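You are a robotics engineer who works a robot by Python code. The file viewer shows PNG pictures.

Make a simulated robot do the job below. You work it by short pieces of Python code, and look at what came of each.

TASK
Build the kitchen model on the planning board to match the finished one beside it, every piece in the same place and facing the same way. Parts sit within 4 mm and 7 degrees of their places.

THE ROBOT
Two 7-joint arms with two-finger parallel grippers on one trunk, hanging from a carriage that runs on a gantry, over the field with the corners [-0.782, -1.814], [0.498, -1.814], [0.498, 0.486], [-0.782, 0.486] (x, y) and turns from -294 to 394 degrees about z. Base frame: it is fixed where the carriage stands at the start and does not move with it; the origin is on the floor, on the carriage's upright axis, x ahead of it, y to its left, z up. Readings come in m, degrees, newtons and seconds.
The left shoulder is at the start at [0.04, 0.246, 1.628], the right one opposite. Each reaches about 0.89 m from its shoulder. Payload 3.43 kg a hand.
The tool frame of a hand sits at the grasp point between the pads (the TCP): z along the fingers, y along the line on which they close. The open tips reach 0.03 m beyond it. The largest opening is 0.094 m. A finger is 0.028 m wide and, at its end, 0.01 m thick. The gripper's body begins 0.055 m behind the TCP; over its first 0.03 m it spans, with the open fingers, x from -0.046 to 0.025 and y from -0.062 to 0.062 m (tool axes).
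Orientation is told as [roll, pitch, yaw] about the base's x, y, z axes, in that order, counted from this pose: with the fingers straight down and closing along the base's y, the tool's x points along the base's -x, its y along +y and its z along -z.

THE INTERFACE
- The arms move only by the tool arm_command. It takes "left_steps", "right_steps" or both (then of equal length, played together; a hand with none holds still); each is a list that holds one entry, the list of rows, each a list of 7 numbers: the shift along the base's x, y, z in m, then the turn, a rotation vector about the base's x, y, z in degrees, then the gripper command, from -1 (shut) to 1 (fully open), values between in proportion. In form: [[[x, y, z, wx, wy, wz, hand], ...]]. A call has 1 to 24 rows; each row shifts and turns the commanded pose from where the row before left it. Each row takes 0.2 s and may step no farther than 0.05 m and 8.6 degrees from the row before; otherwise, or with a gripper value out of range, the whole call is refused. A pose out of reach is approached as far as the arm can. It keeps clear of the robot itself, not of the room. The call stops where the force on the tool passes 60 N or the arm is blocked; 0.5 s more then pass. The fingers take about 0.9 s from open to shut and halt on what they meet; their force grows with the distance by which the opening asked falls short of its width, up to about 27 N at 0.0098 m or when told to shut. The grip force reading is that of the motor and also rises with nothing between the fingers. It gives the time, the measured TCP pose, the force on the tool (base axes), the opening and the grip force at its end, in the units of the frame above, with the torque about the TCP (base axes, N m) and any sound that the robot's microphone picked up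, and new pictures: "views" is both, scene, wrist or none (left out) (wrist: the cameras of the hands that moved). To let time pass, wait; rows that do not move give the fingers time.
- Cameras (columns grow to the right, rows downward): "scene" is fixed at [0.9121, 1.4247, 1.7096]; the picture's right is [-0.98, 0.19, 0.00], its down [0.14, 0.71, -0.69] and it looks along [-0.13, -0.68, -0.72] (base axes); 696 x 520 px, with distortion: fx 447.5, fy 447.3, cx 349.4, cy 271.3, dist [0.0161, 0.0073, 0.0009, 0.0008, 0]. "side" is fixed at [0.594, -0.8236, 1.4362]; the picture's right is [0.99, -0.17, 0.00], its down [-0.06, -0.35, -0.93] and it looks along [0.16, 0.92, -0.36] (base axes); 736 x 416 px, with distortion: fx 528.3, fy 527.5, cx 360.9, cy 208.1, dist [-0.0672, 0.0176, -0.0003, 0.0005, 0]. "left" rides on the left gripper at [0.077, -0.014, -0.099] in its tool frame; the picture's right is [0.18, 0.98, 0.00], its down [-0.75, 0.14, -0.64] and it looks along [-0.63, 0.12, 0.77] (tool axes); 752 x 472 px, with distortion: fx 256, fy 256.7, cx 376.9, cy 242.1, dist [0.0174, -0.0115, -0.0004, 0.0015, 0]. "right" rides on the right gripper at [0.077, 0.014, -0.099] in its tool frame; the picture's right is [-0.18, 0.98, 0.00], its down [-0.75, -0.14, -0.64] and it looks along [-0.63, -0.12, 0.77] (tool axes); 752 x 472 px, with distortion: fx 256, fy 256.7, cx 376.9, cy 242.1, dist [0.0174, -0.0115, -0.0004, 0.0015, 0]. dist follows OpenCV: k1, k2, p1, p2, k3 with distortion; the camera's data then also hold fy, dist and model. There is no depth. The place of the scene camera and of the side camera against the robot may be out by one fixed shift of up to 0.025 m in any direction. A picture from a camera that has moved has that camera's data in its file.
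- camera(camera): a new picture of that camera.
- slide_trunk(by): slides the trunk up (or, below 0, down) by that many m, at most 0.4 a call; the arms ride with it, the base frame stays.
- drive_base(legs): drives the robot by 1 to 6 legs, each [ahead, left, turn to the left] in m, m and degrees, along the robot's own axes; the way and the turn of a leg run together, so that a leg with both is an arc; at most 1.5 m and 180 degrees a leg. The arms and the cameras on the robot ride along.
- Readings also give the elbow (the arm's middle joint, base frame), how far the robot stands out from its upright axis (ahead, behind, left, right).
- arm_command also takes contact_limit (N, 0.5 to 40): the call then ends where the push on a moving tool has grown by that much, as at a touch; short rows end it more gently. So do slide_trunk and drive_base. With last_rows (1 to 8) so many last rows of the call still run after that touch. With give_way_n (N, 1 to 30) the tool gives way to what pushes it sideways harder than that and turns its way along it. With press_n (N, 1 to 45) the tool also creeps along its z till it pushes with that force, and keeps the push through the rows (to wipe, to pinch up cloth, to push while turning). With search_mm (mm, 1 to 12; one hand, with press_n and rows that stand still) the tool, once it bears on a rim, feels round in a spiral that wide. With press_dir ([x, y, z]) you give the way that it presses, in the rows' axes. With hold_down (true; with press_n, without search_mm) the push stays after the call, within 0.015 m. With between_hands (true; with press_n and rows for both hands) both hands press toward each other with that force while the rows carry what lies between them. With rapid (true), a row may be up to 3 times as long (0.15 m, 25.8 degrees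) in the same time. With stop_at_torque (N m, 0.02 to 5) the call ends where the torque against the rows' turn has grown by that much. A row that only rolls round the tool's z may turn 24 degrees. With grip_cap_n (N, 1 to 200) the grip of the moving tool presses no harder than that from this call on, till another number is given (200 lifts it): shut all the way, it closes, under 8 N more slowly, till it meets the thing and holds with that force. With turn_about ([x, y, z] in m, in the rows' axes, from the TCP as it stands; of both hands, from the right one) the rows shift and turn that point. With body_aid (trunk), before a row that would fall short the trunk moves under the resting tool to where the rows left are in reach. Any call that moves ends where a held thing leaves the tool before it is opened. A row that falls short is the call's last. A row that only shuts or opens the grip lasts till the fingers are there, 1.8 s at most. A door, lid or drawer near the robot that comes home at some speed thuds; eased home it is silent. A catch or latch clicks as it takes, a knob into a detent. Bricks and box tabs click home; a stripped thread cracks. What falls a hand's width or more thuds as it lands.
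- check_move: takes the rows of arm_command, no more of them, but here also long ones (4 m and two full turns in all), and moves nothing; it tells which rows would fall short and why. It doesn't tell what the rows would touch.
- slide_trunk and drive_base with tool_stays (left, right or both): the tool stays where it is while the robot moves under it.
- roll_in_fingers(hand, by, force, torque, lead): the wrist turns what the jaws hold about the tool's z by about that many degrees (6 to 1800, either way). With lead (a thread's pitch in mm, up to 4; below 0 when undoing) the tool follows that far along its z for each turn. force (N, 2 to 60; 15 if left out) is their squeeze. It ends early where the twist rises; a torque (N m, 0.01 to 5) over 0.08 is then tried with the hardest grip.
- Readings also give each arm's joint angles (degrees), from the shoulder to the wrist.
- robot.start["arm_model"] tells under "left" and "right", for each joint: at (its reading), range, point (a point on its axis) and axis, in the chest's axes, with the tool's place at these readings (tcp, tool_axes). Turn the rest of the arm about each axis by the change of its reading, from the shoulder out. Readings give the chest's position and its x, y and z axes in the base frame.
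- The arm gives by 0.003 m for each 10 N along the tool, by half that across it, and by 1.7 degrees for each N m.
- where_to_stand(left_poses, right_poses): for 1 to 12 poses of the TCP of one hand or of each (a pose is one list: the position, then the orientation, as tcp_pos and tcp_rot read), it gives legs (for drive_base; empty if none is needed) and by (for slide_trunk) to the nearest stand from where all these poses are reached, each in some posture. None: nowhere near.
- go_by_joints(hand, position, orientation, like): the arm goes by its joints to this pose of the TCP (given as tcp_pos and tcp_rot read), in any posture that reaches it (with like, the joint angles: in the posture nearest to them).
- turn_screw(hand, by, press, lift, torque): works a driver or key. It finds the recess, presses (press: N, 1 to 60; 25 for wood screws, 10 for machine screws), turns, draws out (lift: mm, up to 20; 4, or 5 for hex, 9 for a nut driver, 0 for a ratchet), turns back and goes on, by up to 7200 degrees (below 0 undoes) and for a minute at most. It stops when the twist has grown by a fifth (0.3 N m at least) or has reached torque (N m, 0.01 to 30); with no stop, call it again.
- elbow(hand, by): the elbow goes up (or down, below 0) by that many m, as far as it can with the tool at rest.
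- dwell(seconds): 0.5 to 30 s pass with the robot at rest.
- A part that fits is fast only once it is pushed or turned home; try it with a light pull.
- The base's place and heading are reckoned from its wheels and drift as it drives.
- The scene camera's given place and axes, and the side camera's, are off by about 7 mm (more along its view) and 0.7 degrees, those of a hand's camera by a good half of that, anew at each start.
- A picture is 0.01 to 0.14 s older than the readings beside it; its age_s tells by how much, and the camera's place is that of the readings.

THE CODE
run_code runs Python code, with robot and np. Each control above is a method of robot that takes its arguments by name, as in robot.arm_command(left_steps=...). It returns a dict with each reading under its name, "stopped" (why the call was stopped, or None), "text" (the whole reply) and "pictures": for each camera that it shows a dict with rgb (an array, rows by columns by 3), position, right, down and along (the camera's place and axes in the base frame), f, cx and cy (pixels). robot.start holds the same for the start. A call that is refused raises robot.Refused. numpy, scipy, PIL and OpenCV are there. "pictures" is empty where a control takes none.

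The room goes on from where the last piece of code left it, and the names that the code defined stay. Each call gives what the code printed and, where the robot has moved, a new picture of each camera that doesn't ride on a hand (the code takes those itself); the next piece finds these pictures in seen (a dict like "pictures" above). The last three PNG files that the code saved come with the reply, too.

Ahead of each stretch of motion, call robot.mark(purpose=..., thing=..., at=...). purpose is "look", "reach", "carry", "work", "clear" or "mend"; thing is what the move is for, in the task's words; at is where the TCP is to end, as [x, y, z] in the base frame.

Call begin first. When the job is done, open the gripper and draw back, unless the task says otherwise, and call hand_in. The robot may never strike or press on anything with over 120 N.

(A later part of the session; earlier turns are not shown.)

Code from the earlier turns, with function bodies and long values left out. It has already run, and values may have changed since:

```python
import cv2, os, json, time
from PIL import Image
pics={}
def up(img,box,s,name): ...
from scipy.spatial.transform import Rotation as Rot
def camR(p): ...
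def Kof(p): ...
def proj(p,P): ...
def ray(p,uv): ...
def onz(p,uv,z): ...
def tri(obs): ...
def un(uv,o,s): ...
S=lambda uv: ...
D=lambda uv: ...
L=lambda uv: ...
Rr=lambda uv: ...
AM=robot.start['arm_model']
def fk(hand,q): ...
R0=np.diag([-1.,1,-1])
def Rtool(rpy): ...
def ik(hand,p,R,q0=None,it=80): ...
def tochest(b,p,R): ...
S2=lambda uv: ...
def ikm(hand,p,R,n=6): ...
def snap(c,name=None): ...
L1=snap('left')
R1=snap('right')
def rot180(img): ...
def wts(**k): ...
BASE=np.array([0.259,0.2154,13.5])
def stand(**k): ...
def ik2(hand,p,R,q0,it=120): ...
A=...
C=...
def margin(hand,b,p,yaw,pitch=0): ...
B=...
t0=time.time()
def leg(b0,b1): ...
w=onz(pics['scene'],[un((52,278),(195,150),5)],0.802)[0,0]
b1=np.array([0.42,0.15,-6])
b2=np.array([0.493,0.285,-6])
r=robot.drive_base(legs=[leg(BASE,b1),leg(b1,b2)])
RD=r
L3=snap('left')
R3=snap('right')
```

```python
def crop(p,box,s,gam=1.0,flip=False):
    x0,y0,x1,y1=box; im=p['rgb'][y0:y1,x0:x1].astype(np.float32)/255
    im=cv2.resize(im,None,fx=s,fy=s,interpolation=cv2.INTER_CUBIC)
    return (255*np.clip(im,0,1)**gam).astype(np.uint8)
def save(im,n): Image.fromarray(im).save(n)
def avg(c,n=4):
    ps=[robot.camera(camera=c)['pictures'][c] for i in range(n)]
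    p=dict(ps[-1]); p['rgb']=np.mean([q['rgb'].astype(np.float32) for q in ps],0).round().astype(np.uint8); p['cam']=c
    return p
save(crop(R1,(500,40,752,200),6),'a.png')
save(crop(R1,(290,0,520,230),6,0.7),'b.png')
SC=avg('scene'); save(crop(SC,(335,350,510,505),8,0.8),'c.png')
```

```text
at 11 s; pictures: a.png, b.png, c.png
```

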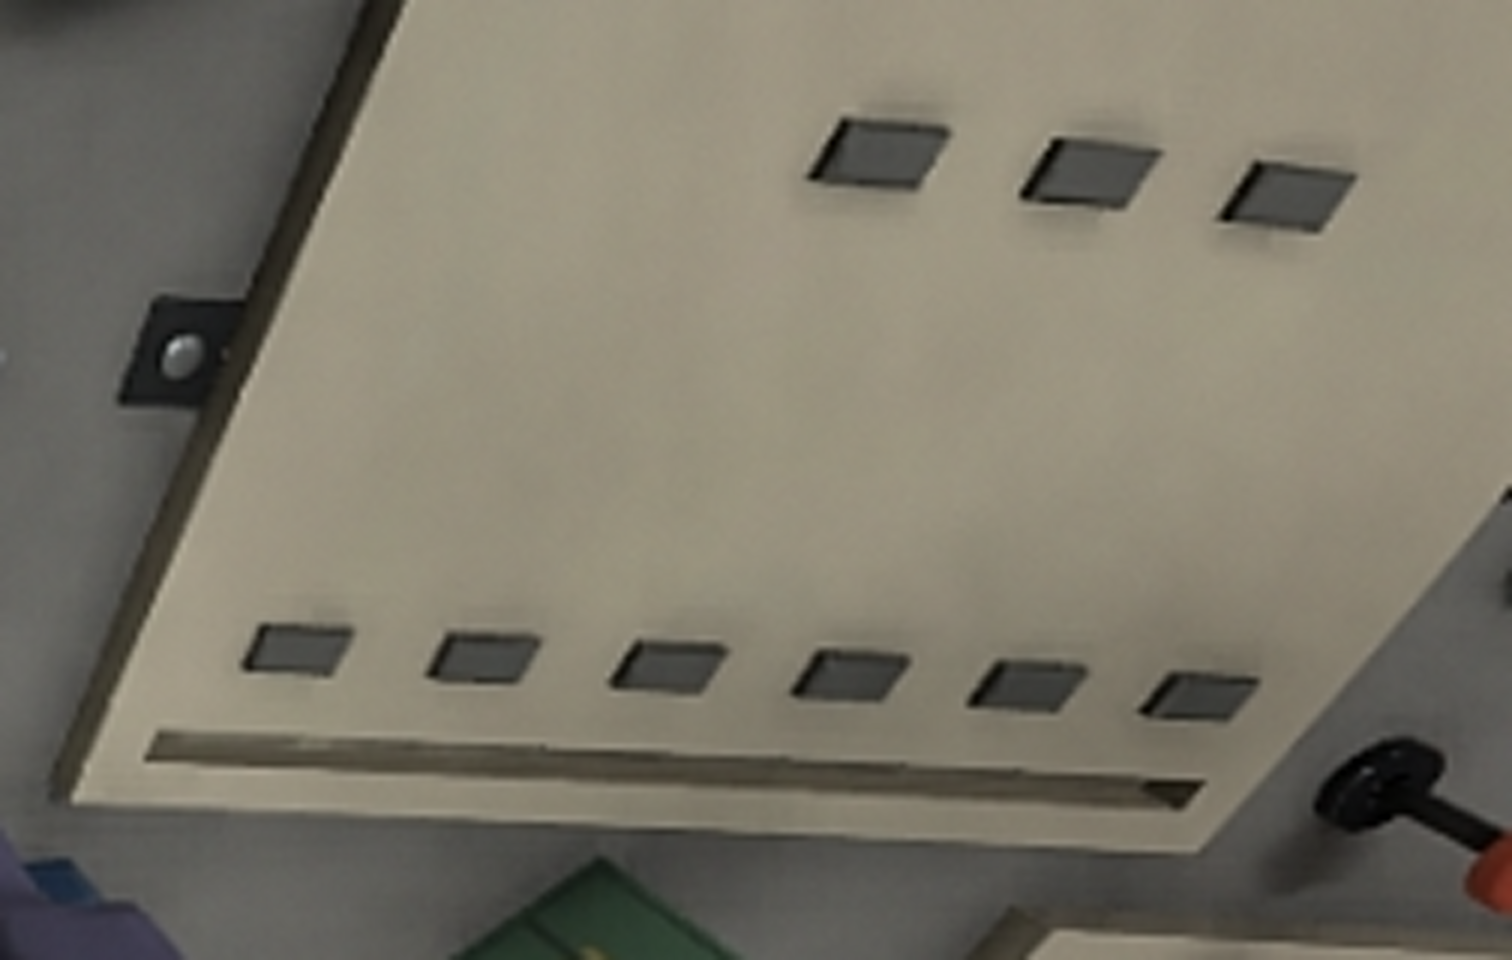

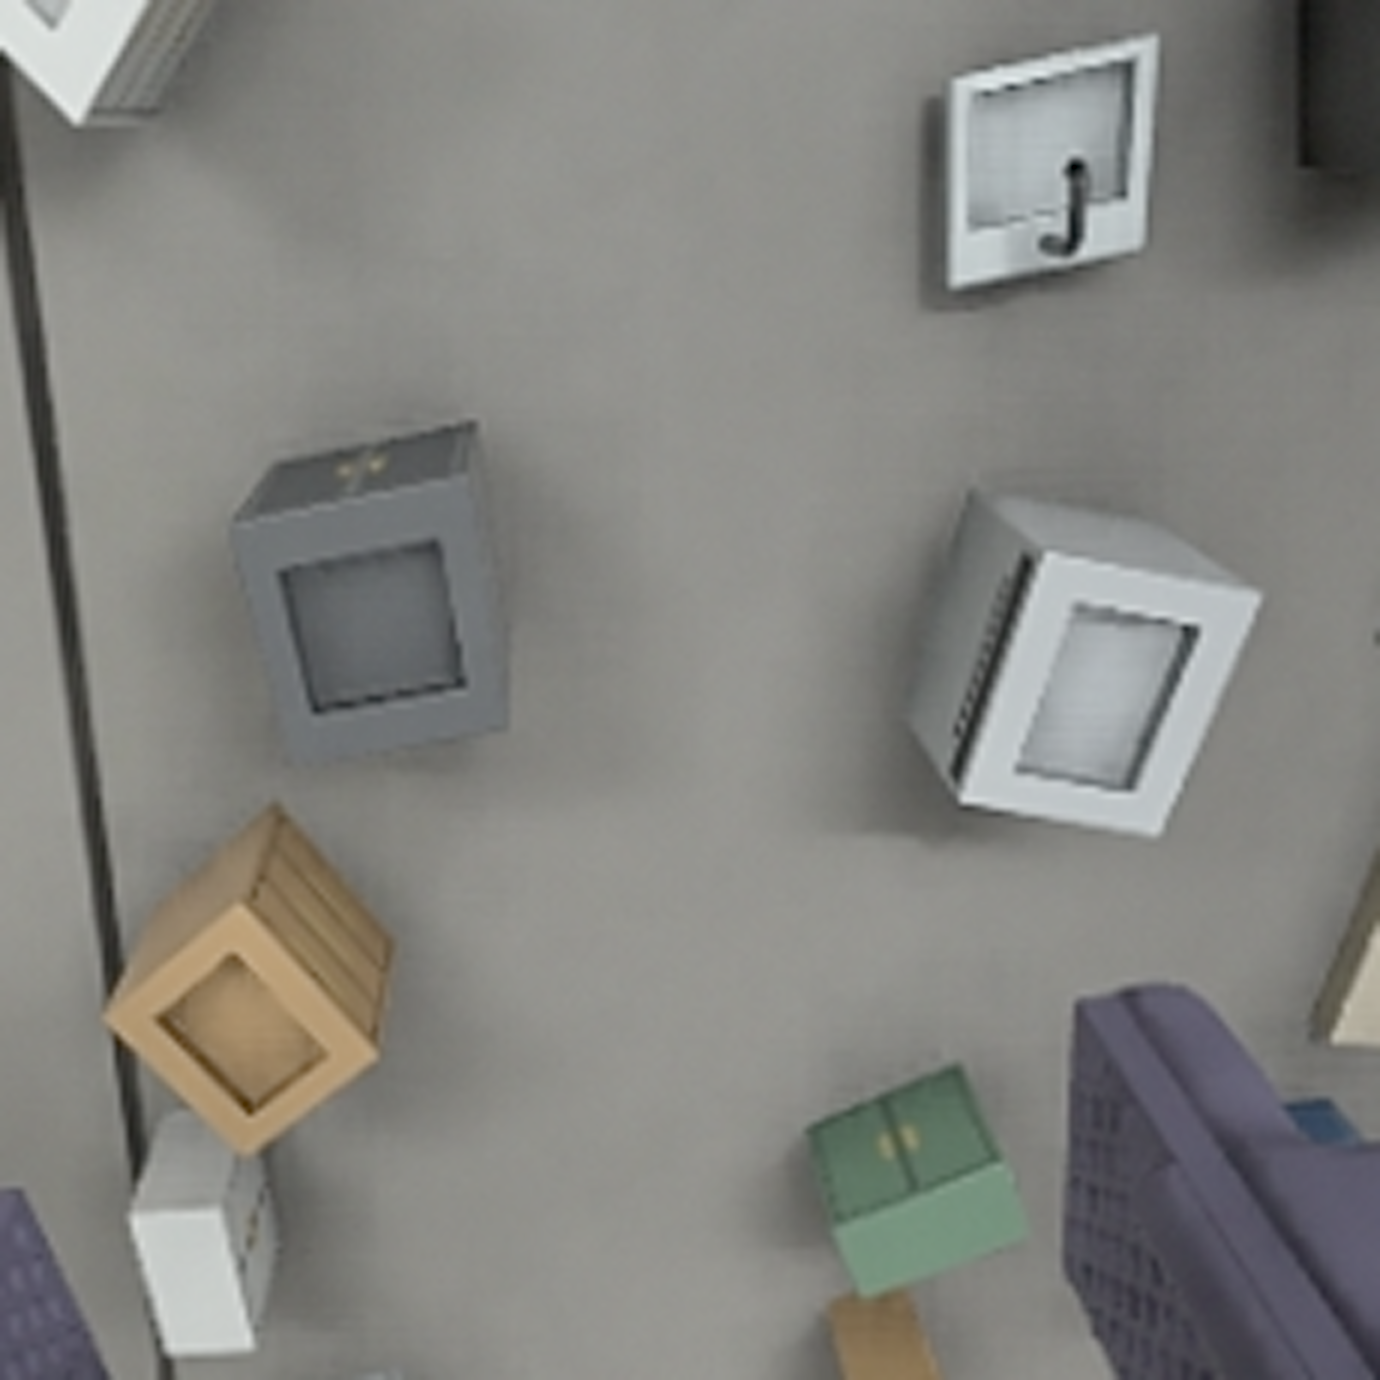

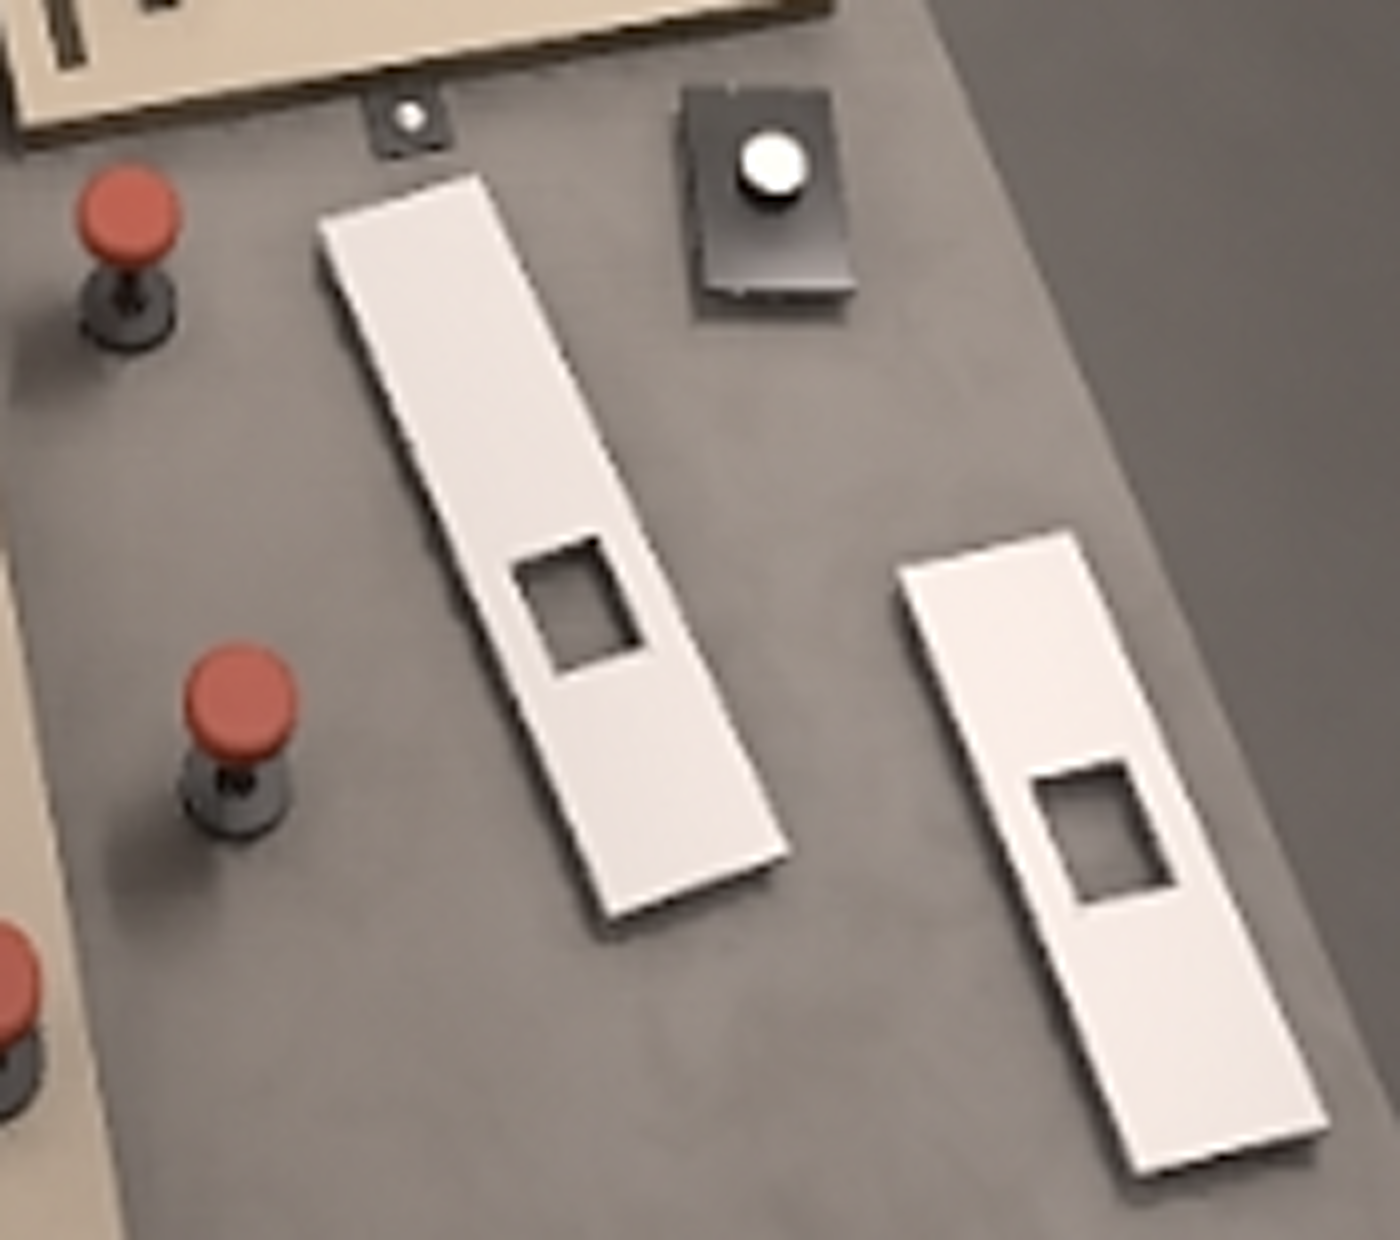

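```python
src=r'''
from scipy.ndimage import map_coordinates, gaussian_filter1d
PV={}; PR={}
def par(n,v,s): PV[n]=float(v); PR[n]=(float(v),float(s))
def Rz(d):
    c,s=np.cos(np.radians(d)),np.sin(np.radians(d)); return np.array([[c,-s,0],[s,c,0],[0,0,1.]])
def rv(a): return cv2.Rodrigues(np.radians(np.array(a,float)))[0]
# local shapes: list of (kind, centre, half); kinds: box, hole (rim at its top), cyl, occ
def shape(kind,V):
    if kind=='base':
        return [('box',(0,0,V['H']/2),(V['D']/2,V['W']/2,V['H']/2)),('hole',(V['rx'],0,V['H']),(V['rd']/2,V['rw']/2,0))]
    if kind=='tall': return [('box',(0,0,V['HT']/2),(V['DT']/2,V['WT']/2,V['HT']/2))]
    if kind=='cab': return [('box',(0,0,V['HC']/2),(V['DC']/2,V['WC']/2,V['HC']/2))]
    if kind=='board':  # origin: middle of the stud row, on the board's top
        o=[('box',((V['bx0']+V['bx1'])/2,0,-V['bt']/2),((V['bx1']-V['bx0'])/2,V['bw']/2,V['bt']/2)),('hole',(V['slx'],0,0),(V['sld']/2,V['sll']/2,0))]
        for i in range(6): o.append(('box',(0,(i-2.5)*V['pitch'],V['sh']/2),(V['sd']/2,V['sw']/2,V['sh']/2)))
        for i in range(3): o.append(('box',(V['ix'],V['iy']+(i-1)*V['pitch'],V['sh']/2),(V['sd']/2,V['sw']/2,V['sh']/2)))
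        o.append(('cyl',(V['p1x'],V['p1y'],V['ph']/2),(V['pr'],V['pr'],V['ph']/2)))
        o.append(('cyl',(V['p2x'],V['p2y'],V['ph']/2),(V['pr'],V['pr'],V['ph']/2)))
        return o
    if kind=='wall':
        o=[('box',(0,0,V['wh']/2),(V['wt']/2,V['wl']/2,V['wh']/2)),('box',(-V['wt']/2-V['fd']/2,0,V['fz']-V['ft']/2),(V['fd']/2,V['fl']/2,V['ft']/2))]
        for i in range(4): o.append(('box',(V['fsx'],(i-1.5)*V['pitch'],V['fz']+V['fsh']/2),(V['fsd']/2,V['fsw']/2,V['fsh']/2)))
        return o
    if kind=='wt1':  # origin: underside of the plate
        return [('box',(0,0,V['tt']/2),(V['td']/2,V['tl1']/2,V['tt']/2)),('hole',(V['h1x'],V['h1y'],V['tt']),(V['hd']/2,V['hw']/2,0))]
    if kind=='wt2':
        return [('box',(0,0,V['tt']/2),(V['td2']/2,V['tl2']/2,V['tt']/2)),('hole',(V['h2x'],V['h2y'],V['tt']),(V['hd']/2,V['hw']/2,0))]
    if kind=='sink':
        return [('box',(0,0,V['kt']/2),(V['kd']/2,V['kw']/2,V['kt']/2)),('hole',(V['kx'],0,V['kt']),(V['khd']/2,V['khw']/2,0))]
    if kind=='hob':
        return [('box',(0,0,V['ot']/2),(V['od']/2,V['ow']/2,V['ot']/2)),('cyl',(V['opx'],V['opy'],V['ot']+V['oph']/2),(V['opr'],V['opr'],V['oph']/2))]
    if kind=='stool':
        return [('cyl',(0,0,V['uh']-V['ut']/2),(V['ur'],V['ur'],V['ut']/2)),('cyl',(0,0,V['ub']/2),(V['ubr'],V['ubr'],V['ub']/2))]
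    if kind=='stand':
        return [('occ',(0,0,0.015),(0.024,0.095,0.015))]
OB={}   # instance -> dict(kind, z (param name or None), held)
def addobj(n,kind,x,y,yaw,z='tz',dz=0,sdz=1e-5,stilt=1e-3,sxy=0.01,syaw=5):
    OB[n]=dict(kind=kind,z=z,held=False)
    par(n+'.x',x,sxy);par(n+'.y',y,sxy);par(n+'.a',yaw,syaw);par(n+'.z',dz,sdz);par(n+'.rx',0,stilt);par(n+'.ry',0,stilt)
def zlev(z,V):
    if z=='tz': return V['tz']
    if z=='bz': return V['tz']+V['bt']
    if z=='uz': return V['tz']+V['bt']+V['H']
    if z=='wz': return V['tz']+V['bt']+V['H']+V['tt']
    return 0.
def opose(n,V):
    R=rv([V[n+'.rx'],V[n+'.ry'],0])@Rz(V[n+'.a']); return R,np.array([V[n+'.x'],V[n+'.y'],V[n+'.z']+zlev(OB[n]['z'],V)])
# nominal camera in the tool frame
def camtool(hand):
    p=robot.start; c=pics[hand]; Rt=R0
    a=np.radians(10.6)*(1 if hand=='left' else -1); e=np.radians(39.9)
    Rc=np.array([[0,1,0],[-np.cos(e),0,-np.sin(e)],[-np.sin(e),0,np.cos(e)]])@Rz(-np.degrees(a)).T
    return Rc,np.array([0.077,-0.014 if hand=='left' else 0.014,-0.099])
PIC={}
def addpic(n,p,cam,objs,station=2,w=0.094,sp=0.0006,sr=0.12):
    p=dict(p); p['cam']=cam; p['objs']=list(objs); p['station']=station; p['w']=w; p['R']=camR(p); p['obs']=None
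    p['f32']=p['rgb'].astype(np.float32); PIC[n]=p
    if cam in('scene','side'): sp=1e-6; sr=1e-4
    for k in 'xyz': par(f'{n}.t{k}',0,sp); par(f'{n}.r{k}',0,sr)
    return p
def toolpose(n,V):
    # tool pose (R columns = tool axes) of a hand picture, corrected
    p=PIC[n]; Rc,tc=CT[p['cam']]; Rt=p['R'].T@Rc; t=p['position']-Rt@tc
    Rt=rv([V[f'{n}.r{k}'] for k in 'xyz'])@Rt; t=t+[V[f'{n}.t{k}'] for k in 'xyz']
    s=p['station']
    if s!=2:
        Q=Rz(V[f's{s}.a']); c=STC[s]; Rt=Q@Rt; t=Q@(t-c)+c+[V[f's{s}.x'],V[f's{s}.y'],0]
    return Rt,t
STC={0:np.zeros(3),1:np.array([0.259,0.215,0])}
def campose(n,V):
    p=PIC[n]; c=p['cam']; dr=rv([V[f'{c}.r{k}'] for k in 'xyz']); dt=np.array([V[f'{c}.t{k}'] for k in 'xyz'])
    if c in('scene','side'): return dr@p['R'],p['position']+dt
    Rt,t=toolpose(n,V); Rc,tc=CT[c]
    return dr@Rc@Rt.T,t+Rt@(tc+dt)
def pj(p,R,t,X,V):
    Q=(X-t)@R.T; x=Q[:,0]/Q[:,2]; y=Q[:,1]/Q[:,2]; k1,k2,p1,p2,k3=p['dist']
    r2=x*x+y*y; rad=1+k1*r2+k2*r2*r2; s=1+V[p['cam']+'.f']
    return np.stack([s*p['f']*(x*rad+2*p1*x*y+p2*(r2+2*x*x))+p['cx'],s*p['fy']*(y*rad+p1*(r2+2*y*y)+2*p2*x*y)+p['cy']],1)
def wpose(o,n,V):
    R,t=opose(o,V)
    if OB[o]['held']:
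        Rt,tt=toolpose(n,V); Rt=Rt@R0   # hand frame: z up, x away from the camera
        return Rt@R,Rt@t+tt
    return R,t
def prims(n,V):
    out=[]
    for o in PIC[n]['objs']:
        R,t=wpose(o,n,V)
        for i,(k,c,h) in enumerate(shape(OB[o]['kind'],V)): out.append((o,i,k,R,R@np.array(c)+t,np.array(h)))
    return out
def hit(C,X,R,c,h,m):
    o=R.T@(C-c); d=(X-C)@R; d=np.where(np.abs(d)<1e-12,1e-12,d)
    t1=(-(h+m)-o)/d; t2=((h+m)-o)/d
    a=np.minimum(t1,t2).max(1); b=np.maximum(t1,t2).min(1)
    L=np.linalg.norm(X-C,axis=1)
    return (a<b)&(b>0)&((1-a)*L>0.0015+4*max(m,0))
def samples(n,V,step=4.0,only=None):
    p=PIC[n]; Rc,C=campose(n,V); PRs=prims(n,V); S=[]; H,Wd=p['rgb'].shape[:2]
    occ=[(None,-1,R,c,h,0.0) for (o,i,k,R,c,h) in []]
    for (o,i,k,R,c,h) in PRs:
        if k in('box','occ'): occ.append((o,i,R,c,h,0.0008))
        elif k=='cyl': occ.append((o,i,R,c,h*[.9,.9,1],0.0))
    if p['cam'] in('left','right'):
        Rt,t=toolpose(n,V); w=p['w']/2
        G=[((0,0,-0.1),(0.026,0.064,0.049))]
        for s in(1,-1): G+=[((0,s*(w+0.0055),-0.015),(0.0145,0.0058,0.0455)),((0,s*(w+0.012),-0.025),(0.0145,0.011,0.036))]
        for c,h in G: occ.append(('g',0,Rt,t+Rt@np.array(c),np.array(h),0.0012))
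    for (o,i,k,R,c,h) in PRs:
        if k=='occ' or (only is not None and o not in only) or o in p.get('skip',()): continue
        cl=R.T@(C-c); E=[]
        if (Rc@(c-C))[2]<0.02: continue
        if k=='box':
            for a in range(3):
                b,d=[j for j in range(3) if j!=a]
                for sb in(-1,1):
                    for sd in(-1,1):
                        v1=(sb*cl[b]-h[b]); v2=(sd*cl[d]-h[d])
                        if v1>0 or v2>0:
                            u=np.zeros(3);u[b]=sb;u[d]=sd;e=np.zeros(3);e[a]=1
                            # width in px of the visible faces beside this edge
                            wd=1e9
                            for vv,j in((v1,d),(v2,b)):
                                if vv>0:
                                    u2=u.copy();u2[j]*=-1
                                    q=pj(p,Rc,C,(np.array([u,u2,u+0.01*e])*h)@R.T+c,V); tn=q[2]-q[0]; tn/=np.linalg.norm(tn)+1e-12
                                    wd=min(wd,abs(tn[0]*(q[1]-q[0])[1]-tn[1]*(q[1]-q[0])[0]))
                            E.append((u,e,wd,v1>0 and v2>0))
        elif k=='hole':
            if cl[2]>0:
                for a in(0,1):
                    for s in(-1,1):
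                        u=np.zeros(3);u[1-a]=s;e=np.zeros(3);e[a]=1;E.append((u,e,1e9,False))
        U=[];T=[];Wt=[]
        for u,e,wd,inner in E:
            X=(np.array([u-e,u+e])*h)@R.T+c
            if ((X-C)@Rc[2]).min()<0.02: continue
            q=pj(p,Rc,C,X,V); Lp=min(np.linalg.norm(q[1]-q[0]),600)
            if Lp<5: continue
            if wd<2.5 and inner: continue
            m=min(int(max(1,(Lp-4)/step)),24); ts=(np.arange(m)+0.5)/m*2-1; ts*=(Lp-4)/Lp
            for t_ in ts: U.append(u+e*t_);T.append(e);Wt.append(min(wd,99))
        if k=='cyl':
            rp=h[0]*p['f']/np.linalg.norm(c-C); m=int(np.clip(2*np.pi*rp/3,8,36)); an=np.arange(m)*2*np.pi/m
            az=np.arctan2(cl[1],cl[0])
            for a_ in an:
                near=np.cos(a_-az)
                for sz in(1,-1):
                    if sz==-1 and near<0.05: continue
                    hp=2*h[2]*np.hypot(cl[0],cl[1])/np.linalg.norm(cl)*p['f']/np.linalg.norm(cl)
                    if sz==1 and near>-0.05 and hp<3: continue
                    U.append(np.array([np.cos(a_),np.sin(a_),sz]));T.append(np.array([-np.sin(a_),np.cos(a_),0]));Wt.append(99)
        if not U: continue
        U=np.array(U);T=np.array(T);Wt=np.array(Wt); X=(U*h)@R.T+c
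        Q=(X-C)@Rc.T; ok=(Q[:,2]>0.02)&(np.hypot(Q[:,0],Q[:,1])<1.9*Q[:,2])
        uv=pj(p,Rc,C,X,V); ok&=(uv[:,0]>6)&(uv[:,0]<Wd-7)&(uv[:,1]>6)&(uv[:,1]<H-7)
        for (oo,ii,Ro,co,ho,m) in occ:
            if oo==o and ii==i: continue
            if oo==o: m=-0.0002
            if not ok.any(): break
            ok&=~hit(C,X,Ro,co,ho,m)
        for (x0,y0,x1,y1) in p.get('mask',[]): ok&=~((uv[:,0]>x0)&(uv[:,0]<x1)&(uv[:,1]>y0)&(uv[:,1]<y1))
        if not ok.any(): continue
        tn=pj(p,Rc,C,X+1e-4*(T@R.T),V)-uv; tn/=np.linalg.norm(tn,axis=1)[:,None]
        S.append(dict(o=o,i=i,U=U[ok],uv=uv[ok],n=np.c_[-tn[:,1],tn[:,0]][ok],wd=Wt[ok]))
    return S
def measure(n,V,r=2.5,only=None,thr=3.0):
    p=PIC[n]; S=samples(n,V,only=only); img=p['f32']; ds=0.25; s=np.arange(-r-2,r+2+1e-6,ds); out=[]
    for g in S:
        uv,nn=g['uv'],g['n']; tn=np.c_[nn[:,1],-nn[:,0]]
        Pn=uv[:,None,None,:]+s[None,:,None,None]*nn[:,None,None,:]+np.array([-1.5,-.5,.5,1.5])[None,None,:,None]*tn[:,None,None,:]
        I=np.stack([map_coordinates(img[:,:,c],[Pn[...,1],Pn[...,0]],order=1,mode='nearest').mean(2) for c in range(3)],-1)
        G=np.sqrt((gaussian_filter1d(I,0.6/ds,axis=1,order=1,mode='nearest')**2).mean(-1))/ds
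        pk=(G[:,1:-1]>G[:,:-2])&(G[:,1:-1]>=G[:,2:])&(np.abs(s[1:-1])<=r)
        sc=np.where(pk,G[:,1:-1]*np.exp(-0.5*(s[1:-1]/(0.7*r))**2),0); j=sc.argmax(1)+1; I_=np.arange(len(j))
        a,b,c=G[I_,j-1],G[I_,j],G[I_,j+1]; off=s[j]+ds*0.5*(a-c)/np.minimum(a-2*b+c,-1e-9)
        ok=(sc.max(1)>0)&(b>thr)
        if ok.any():
            sig=0.22+1.2/b+np.where(g['wd']<3.5,0.5,0)
            out.append(dict(o=g['o'],i=g['i'],U=g['U'][ok],n=nn[ok],c=((uv*nn).sum(1)+off)[ok],m=(uv+off[:,None]*nn)[ok],sig=sig[ok]))
    if only is not None and p['obs'] is not None: out+= [g for g in p['obs'] if g['o'] not in only]
    p['obs']=out
def pres(n,V):
    p=PIC[n]
    if not p['obs']: return np.zeros(0)
    Rc,C=campose(n,V); X=[]; cache={}
    for g in p['obs']:
        o=g['o']
        if o not in cache: cache[o]=(wpose(o,n,V),shape(OB[o]['kind'],V))
        (R,t),sh=cache[o]; k,c,h=sh[g['i']]; X.append((g['U']*h+c)@R.T+t)
    uv=pj(p,Rc,C,np.concatenate(X),V)
    return ((uv*np.concatenate([g['n'] for g in p['obs']])).sum(1)-np.concatenate([g['c'] for g in p['obs']]))/np.concatenate([g['sig'] for g in p['obs']])
def deps(n):
    p=PIC[n]; pre=set([n,p['cam'],f"s{p['station']}"]+[g['o'] for g in (p['obs'] or [])])
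    return [k for k in PV if ('.' not in k) or k.split('.')[0] in pre]
def solve(names,free=None,it=3,down=2.0,verbose=False):
    D={n:[k for k in deps(n) if PR[k][1]>2e-5 and not(k[-3:] in('.rx','.ry','.rz') and PR[k][1]<2e-3) and (free is None or free(k))] for n in names}
    keys=sorted(set(sum(D.values(),[]))); ix={k:i for i,k in enumerate(keys)}; sg=np.array([PR[k][1] for k in keys]); mu=np.array([PR[k][0] for k in keys])
    Js={}
    for t in range(it):
        x=np.array([PV[k] for k in keys]); A=np.eye(len(keys)); b=(x-mu)/sg
        for n in names:
            r0=pres(n,PV)
            if len(r0)==0: continue
            if t==0:
                J=np.zeros((len(r0),len(D[n])))
                for j,k in enumerate(D[n]):
                    v=PV[k]; e=PR[k][1]*1e-3; PV[k]=v+e; J[:,j]=(pres(n,PV)-r0)/1e-3; PV[k]=v
                Js[n]=J
            J=Js[n]; w=1/(1+(r0/1.5)**2)/down**2; I=[ix[k] for k in D[n]]
            A[np.ix_(I,I)]+=J.T@(J*w[:,None]); b[I]+=J.T@(w*r0)
        dx=-np.linalg.solve(A,b)
        for k,d in zip(keys,dx*sg): PV[k]+=d
    global SD
    SD=dict(zip(keys,np.sqrt(np.diag(np.linalg.inv(A)))*sg))
    if verbose:
        for n in names:
            r=pres(n,PV); print(n,len(r),'med',round(float(np.median(np.abs(r))),2) if len(r) else None,end=' | ')
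        print()
def draw(n,box=None,s=2,gam=1.0,flip=False,only=None,meas=False):
    p=PIC[n]; H,Wd=p['rgb'].shape[:2]; box=box or (0,0,Wd,H); im=np.ascontiguousarray(crop(p,box,s,gam))
    f=lambda uv:tuple(np.round(((uv-box[:2]+0.5)*s-0.5)*16).astype(int))
    for g in samples(n,PV,only=only):
        for uv,nn in zip(g['uv'],g['n']):
            tn=np.array([nn[1],-nn[0]])*0.9; cv2.line(im,f(uv-tn),f(uv+tn),(255,0,255),1,cv2.LINE_AA,4)
    if meas:
        for g in p['obs'] or []:
            for m in g['m']: cv2.circle(im,f(m),20,(0,255,0),-1,cv2.LINE_AA,4)
    return im[::-1,::-1].copy() if flip else im
def show(keys,mm=True):
    print(' '.join(f"{k}={PV[k]*(1 if (k.split('.')[-1] in('a','rx','ry','rz') and '.' in k) else 1000):.2f}"+(f"±{SD[k]*(1 if (k.split('.')[-1] in('a','rx','ry','rz') and '.' in k) else 1000):.2f}" if k in SD else '') for k in keys))
def showo(o): show([o+'.'+k for k in('x','y','z','a','rx','ry') if PR[o+'.'+k][1]>(2e-3 if k in('rx','ry') else 2e-5)])
SD={}
'''
open('lib.py','w').write(src); exec(src)
# camera in tool frame, from the readings
for hand,ps in (('left',[(pics['left'],robot.start),(L3,RD)]),('right',[(pics['right'],robot.start),(R3,RD)])):
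    for p,rd in ps:
        Rt=Rtool(rd[hand+'_tcp_rot']); print(hand,Rt.T@(p['position']-rd[hand+'_tcp_pos']),(camR(p)@Rt).ravel())
print(camtool('left'),camtool('right'))
print(RD['left_tcp_pos'],RD['left_tcp_rot'])
```

```text
left [ 0.0778 -0.0137 -0.099 ] [ 0.1841  0.9829  0.0004 -0.7554  0.1417 -0.6398 -0.6289  0.1175  0.7686]
left [ 0.0775 -0.0142 -0.0974] [ 0.1846  0.9828  0.0014 -0.7536  0.1425 -0.6416 -0.6308  0.1174  0.767 ]
right [ 0.0775  0.0147 -0.0987] [-0.1857  0.9826 -0.001  -0.7533 -0.143  -0.642  -0.631  -0.1184  0.7667]
right [ 0.0768  0.0152 -0.0978] [-0.1856  0.9826 -0.0004 -0.7524 -0.1424 -0.6431 -0.632  -0.1191  0.7658]
(array([[ 0.184 ,  0.9829,  0.    ],
       [-0.7541,  0.1411, -0.6414],
       [-0.6305,  0.118 ,  0.7672]]), array([ 0.077, -0.014, -0.099])) (array([[-0.184 ,  0.9829,  0.    ],
       [-0.7541, -0.1411, -0.6414],
       [-0.6305, -0.118 ,  0.7672]]), array([ 0.077,  0.014, -0.099]))
[1.0269, 0.6606, 1.1534] [0.1, 0.0, -5.9]
at 11 s; pictures: none, as the robot has not moved
```

```python
def quad(p,uv,o,s,z):
    P=onz(p,[un(u,o,s) for u in uv],z); E=np.roll(P,-1,0)-P
    print(P.mean(0),np.linalg.norm(E,axis=1),np.round(np.degrees(np.arctan2(E[:,1],E[:,0])),1)); return P
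quad(SC,[(318,224),(476,175),(791,851),(610,917)],(335,350),8,0.812)
quad(SC,[(510,566),(599,535),(647,648),(557,676)],(335,350),8,0.812)
quad(SC,[(895,572),(1068,529),(1331,1124),(1138,1173)],(335,350),8,0.812)
quad(SC,[(1029,778),(1125,756),(1179,884),(1082,905)],(335,350),8,0.812)
quad(SC,[(681,88),(830,88),(854,290),(705,290)],(335,350),8,0.813)
print(tri([(SC,un((773,163),(335,350),8)),D((200,507))]))
quad(R1,[(950,77),(1158,35),(1144,250),(950,291)],(290,0),6,0.82)
quad(R1,[(972,95),(1135,58),(1126,198),(968,228)],(290,0),6,0.82)
quad(pics['side'],[(910,760),(985,727),(1030,738),(950,772)],(250,110),6,0.86)
quad(R1,[(1045,550),(1262,595),(1160,836),(960,800)],(290,0),6,0.87)
quad(R1,[(1075,603),(1200,627),(1137,792),(1015,770)],(290,0),6,0.87)
quad(R1,[(848,120),(952,127),(918,190),(822,182)],(500,40),6,0.816)
quad(R1,[(158,730),(1207,780),(1183,810),(146,761)],(500,40),6,0.813)
rr=lambda u:(1503-u[0],943-u[1])
quad(L3,[rr(u) for u in [(352,783),(1128,851),(1134,878),(344,806)]],(0,0),2,1.002)
quad(L3,[rr(u) for u in [(527,832),(942,872),(948,940),(511,900)]],(0,0),2,0.935)
quad(L3,[rr(u) for u in [(762,872),(809,875),(809,906),(759,902)]],(0,0),2,0.938)
```

```text
[0.7195 1.0128 0.812 ] [0.0484 0.2013 0.0491 0.2014] [-171.8   97.8    8.2  -82.4]
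[0.7159 1.0383 0.812 ] [0.0257 0.0321 0.025  0.0311] [-171.2   96.3    6.5  -82.6]
[0.6045 1.1186 0.812 ] [0.049  0.151  0.0487 0.15  ] [-176.6   92.1    2.2  -87.8]
[0.6036 1.1184 0.812 ] [0.0258 0.0324 0.0253 0.032 ] [-178.2   91.5    0.9  -87.6]
[0.629  0.9293 0.813 ] [0.0433 0.0653 0.0414 0.0653] [ 169.2   77.   -10.7 -101.3]
(array([0.6242, 0.9273, 0.8223]), [array([ 1.5, -0.3]), array([1. , 0.2])])
[0.6352 0.3861 0.82  ] [0.0406 0.0342 0.0405 0.0349] [ 101.8   12.9  -77.3 -166.9]
[0.632  0.3853 0.82  ] [0.032  0.022  0.0324 0.0213] [ 103.    12.5  -78.5 -168.6]
[0.9484 0.4353 0.86  ] [0.0521 0.0229 0.0542 0.0212] [  35.2  -42.9 -146.3  132.4]
[0.7235 0.4096 0.87  ] [0.0482 0.0499 0.0483 0.0501] [ 82.9  -6.5 -96.8 173.3]
[0.7233 0.4098 0.87  ] [0.028  0.0338 0.0291 0.0338] [ 83.4  -5.  -96.7 173.3]
[0.6603 0.6453 0.816 ] [0.0248 0.0122 0.0235 0.0119] [  91.2    3.1  -89.8 -170.4]
[0.8054 0.6953 0.813 ] [0.312  0.0094 0.312  0.0091] [  90.3    3.1  -89.8 -177. ]
[0.9664 0.6644 1.002 ] [0.3106 0.0083 0.3085 0.008 ] [-89.5 174.6  90.4   9.4]
[0.95  0.664 0.935] [0.2034 0.0241 0.2007 0.0257] [-89.7 177.7  90.7   4. ]
[0.9507 0.6375 0.938 ] [0.0222 0.011  0.023  0.0108] [ -88.2 -179.4   91.2   -3.4]
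at 11 s; pictures: none, as the robot has not moved
```

```python
CT={h:camtool(h) for h in('left','right')}
for k,v,s in [('tz',.802,.01),('bt',.014,.003),('H',.072,.003),('D',.048,.002),('W',.05,.002),('rx',0,.001),('rd',.028,.002),('rw',.034,.002),
 ('HT',.175,.004),('DT',.048,.002),('WT',.05,.002),('HC',.058,.003),('DC',.025,.002),('WC',.05,.002),
 ('bx0',-.204,.004),('bx1',.041,.004),('bw',.344,.004),('slx',.029,.002),('sld',.009,.002),('sll',.311,.004),('pitch',.051,.001),('sh',.003,.001),('sd',.012,.002),('sw',.024,.002),
 ('ix',-.114,.003),('iy',0,.002),('p1x',-.174,.003),('p1y',-.105,.003),('p2x',-.174,.003),('p2y',.104,.003),('ph',.003,.001),('pr',.004,.001),
 ('wh',.2,.004),('wt',.007,.002),('wl',.306,.004),('fd',.025,.002),('fz',.135,.004),('ft',.004,.002),('fl',.2,.004),('fsx',-.016,.002),('fsh',.003,.001),('fsd',.011,.002),('fsw',.023,.002),
 ('tt',.005,.002),('td',.049,.002),('td2',.049,.002),('tl1',.202,.003),('tl2',.151,.003),('h1x',0,.002),('h1y',.0255,.002),('h2x',0,.002),('h2y',0,.002),('hd',.0255,.002),('hw',.032,.002),
 ('kt',.01,.003),('kd',.0345,.002),('kw',.0405,.002),('kx',-.003,.002),('khd',.022,.002),('khw',.032,.002),
 ('ot',.003,.002),('od',.042,.002),('ow',.065,.002),('opx',0,.002),('opy',0,.002),('oph',.012,.003),('opr',.009,.002),
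 ('uh',.055,.003),('ut',.006,.002),('ur',.0135,.002),('ub',.005,.002),('ubr',.0135,.002)]: par(k,v,s)
for c,sp,sr,sf in(('scene',.018,.8,.003),('side',.018,.8,.003),('left',.003,.4,.003),('right',.003,.4,.003)):
    for k in 'xyz': par(f'{c}.t{k}',0,sp); par(f'{c}.r{k}',0,sr)
    par(c+'.f',0,sf)
for s in(0,1): par(f's{s}.x',0,.006);par(f's{s}.y',0,.006);par(f's{s}.a',0,.5)
addobj('board','board',.7877,.7028,0.1,z='bz')
for n,x,y,phi in [('wd',.617,.2146,47),('dg',.7291,.2668,193),('od',.8195,.2326,134),('dw',.7337,.4206,263),('ov',.6157,.4734,205),('bl',.8867,.5283,184),('gb',.8833,.7175,238)]: addobj(n,'base',x,y,phi-180)
addobj('fr','tall',1.0077,.2503,22);addobj('pa','tall',1.0613,.5047,110)
addobj('ww','cab',.9046,.2083,-80);addobj('gw','cab',.8761,.4193,28);addobj('bw','cab',1.0943,.598,144);addobj('ow','cab',.9545,.4353,-55)
addobj('wall','wall',.970,.6743,0,stilt=0.7,sdz=1e-5);addobj('stand','stand',.970,.6743,0)
addobj('wt1','wt1',.7195,1.0128,7.8,dz=.005,sdz=.002);addobj('wt2','wt2',.6045,1.1186,2.2,dz=.005,sdz=.002)
addobj('hob','hob',.629,.9293,-12,dz=.008,sdz=.003);addobj('sink','sink',.645,.396,12.5,dz=.009,sdz=.003)
addobj('st1','stool',.814,.9277,0,syaw=1e-5);addobj('st2','stool',.8125,1.0641,0,syaw=1e-5)
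ALL=list(OB)
addpic('sc0',pics['scene'],'scene',ALL); addpic('sd0',pics['side'],'side',ALL)
addpic('L0',pics['left'],'left',ALL,0);addpic('R0',pics['right'],'right',ALL,0)
addpic('L1',L1,'left',ALL,1);addpic('R1',R1,'right',ALL,1);addpic('L3',L3,'left',ALL);addpic('R3',R3,'right',ALL)
src2=r'''
def gradimg(p):
    if 'gx' not in p:
        f=cv2.GaussianBlur(p['f32'],(0,0),1.0); p['gx']=cv2.Sobel(f,cv2.CV_32F,1,0)/8; p['gy']=cv2.Sobel(f,cv2.CV_32F,0,1)/8
def coarse(n,keys,rng,step,only=None):
    import itertools
    p=PIC[n]; gradimg(p); S=samples(n,PV,only=only)
    if not S: print('nothing visible',n); return
    save_obs=p['obs']; nn=np.concatenate([g['n'] for g in S]); uv0=np.concatenate([g['uv'] for g in S])
    p['obs']=[dict(o=g['o'],i=g['i'],U=g['U'],n=g['n'],c=(g['uv']*g['n']).sum(1),sig=np.ones(len(g['U']))) for g in S]
    J=[]
    for k,s in zip(keys,step):
        v=PV[k];PV[k]=v+s*0.1;J.append(pres(n,PV)/(s*0.1));PV[k]=v
    J=np.array(J).T; p['obs']=save_obs
    ss=np.arange(-25,25.01,0.5); Pn=uv0[:,None,:]+ss[None,:,None]*nn[:,None,:]
    gx=np.stack([map_coordinates(p['gx'][:,:,c],[Pn[...,1],Pn[...,0]],order=1) for c in range(3)],-1)
    gy=np.stack([map_coordinates(p['gy'][:,:,c],[Pn[...,1],Pn[...,0]],order=1) for c in range(3)],-1)
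    G=np.sqrt(((gx*nn[:,None,None,0]+gy*nn[:,None,None,1])**2).mean(-1)); G=G/(G+6)
    g=np.array(list(itertools.product(*[np.arange(-r,r+1e-9,s) for r,s in zip(rng,step)])))
    best=[]
    for ch in np.array_split(g,max(1,len(g)//1000)):
        ix=np.clip(np.round((ch@J.T+25)/0.5).astype(int),0,len(ss)-1); best.append(G[np.arange(len(uv0))[None,:],ix].mean(1))
    sc=np.concatenate(best); b=g[sc.argmax()]
    for k,d in zip(keys,b): PV[k]+=d
    return b,round(float(sc.max()),3)
'''
exec(src2)
t0=time.time()
print(coarse('sd0',['side.tx','side.ty','side.tz'],[.016]*3,[.002]*3))
for n in ['L0','R0','L1','R1','L3','R3']:
    print(n,coarse(n,[f'{n}.t{k}' for k in 'xyz'],[.016]*3,[.0015]*3))
print(time.time()-t0)
save(draw('sc0',(190,150,510,510),4),'a.png');save(draw('R1',(250,0,752,340),3),'b.png');save(draw('L1',(0,0,752,330),2),'c.png')
```

```text
(array([ 0.01 ,  0.008, -0.004]), 0.586)
L0 (array([ 0.011 ,  0.0065, -0.0055]), 0.592)
R0 (array([0.0155, 0.014 , 0.0005]), 0.543)
L1 (array([0.008, 0.002, 0.002]), 0.52)
R1 (array([ 0.014 ,  0.0155, -0.004 ]), 0.47)
L3 (array([0.002 , 0.0095, 0.002 ]), 0.401)
R3 (array([ 0.0095,  0.014 , -0.004 ]), 0.413)
1.017897605895996
at 11 s; pictures: a.png, b.png, c.png
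```

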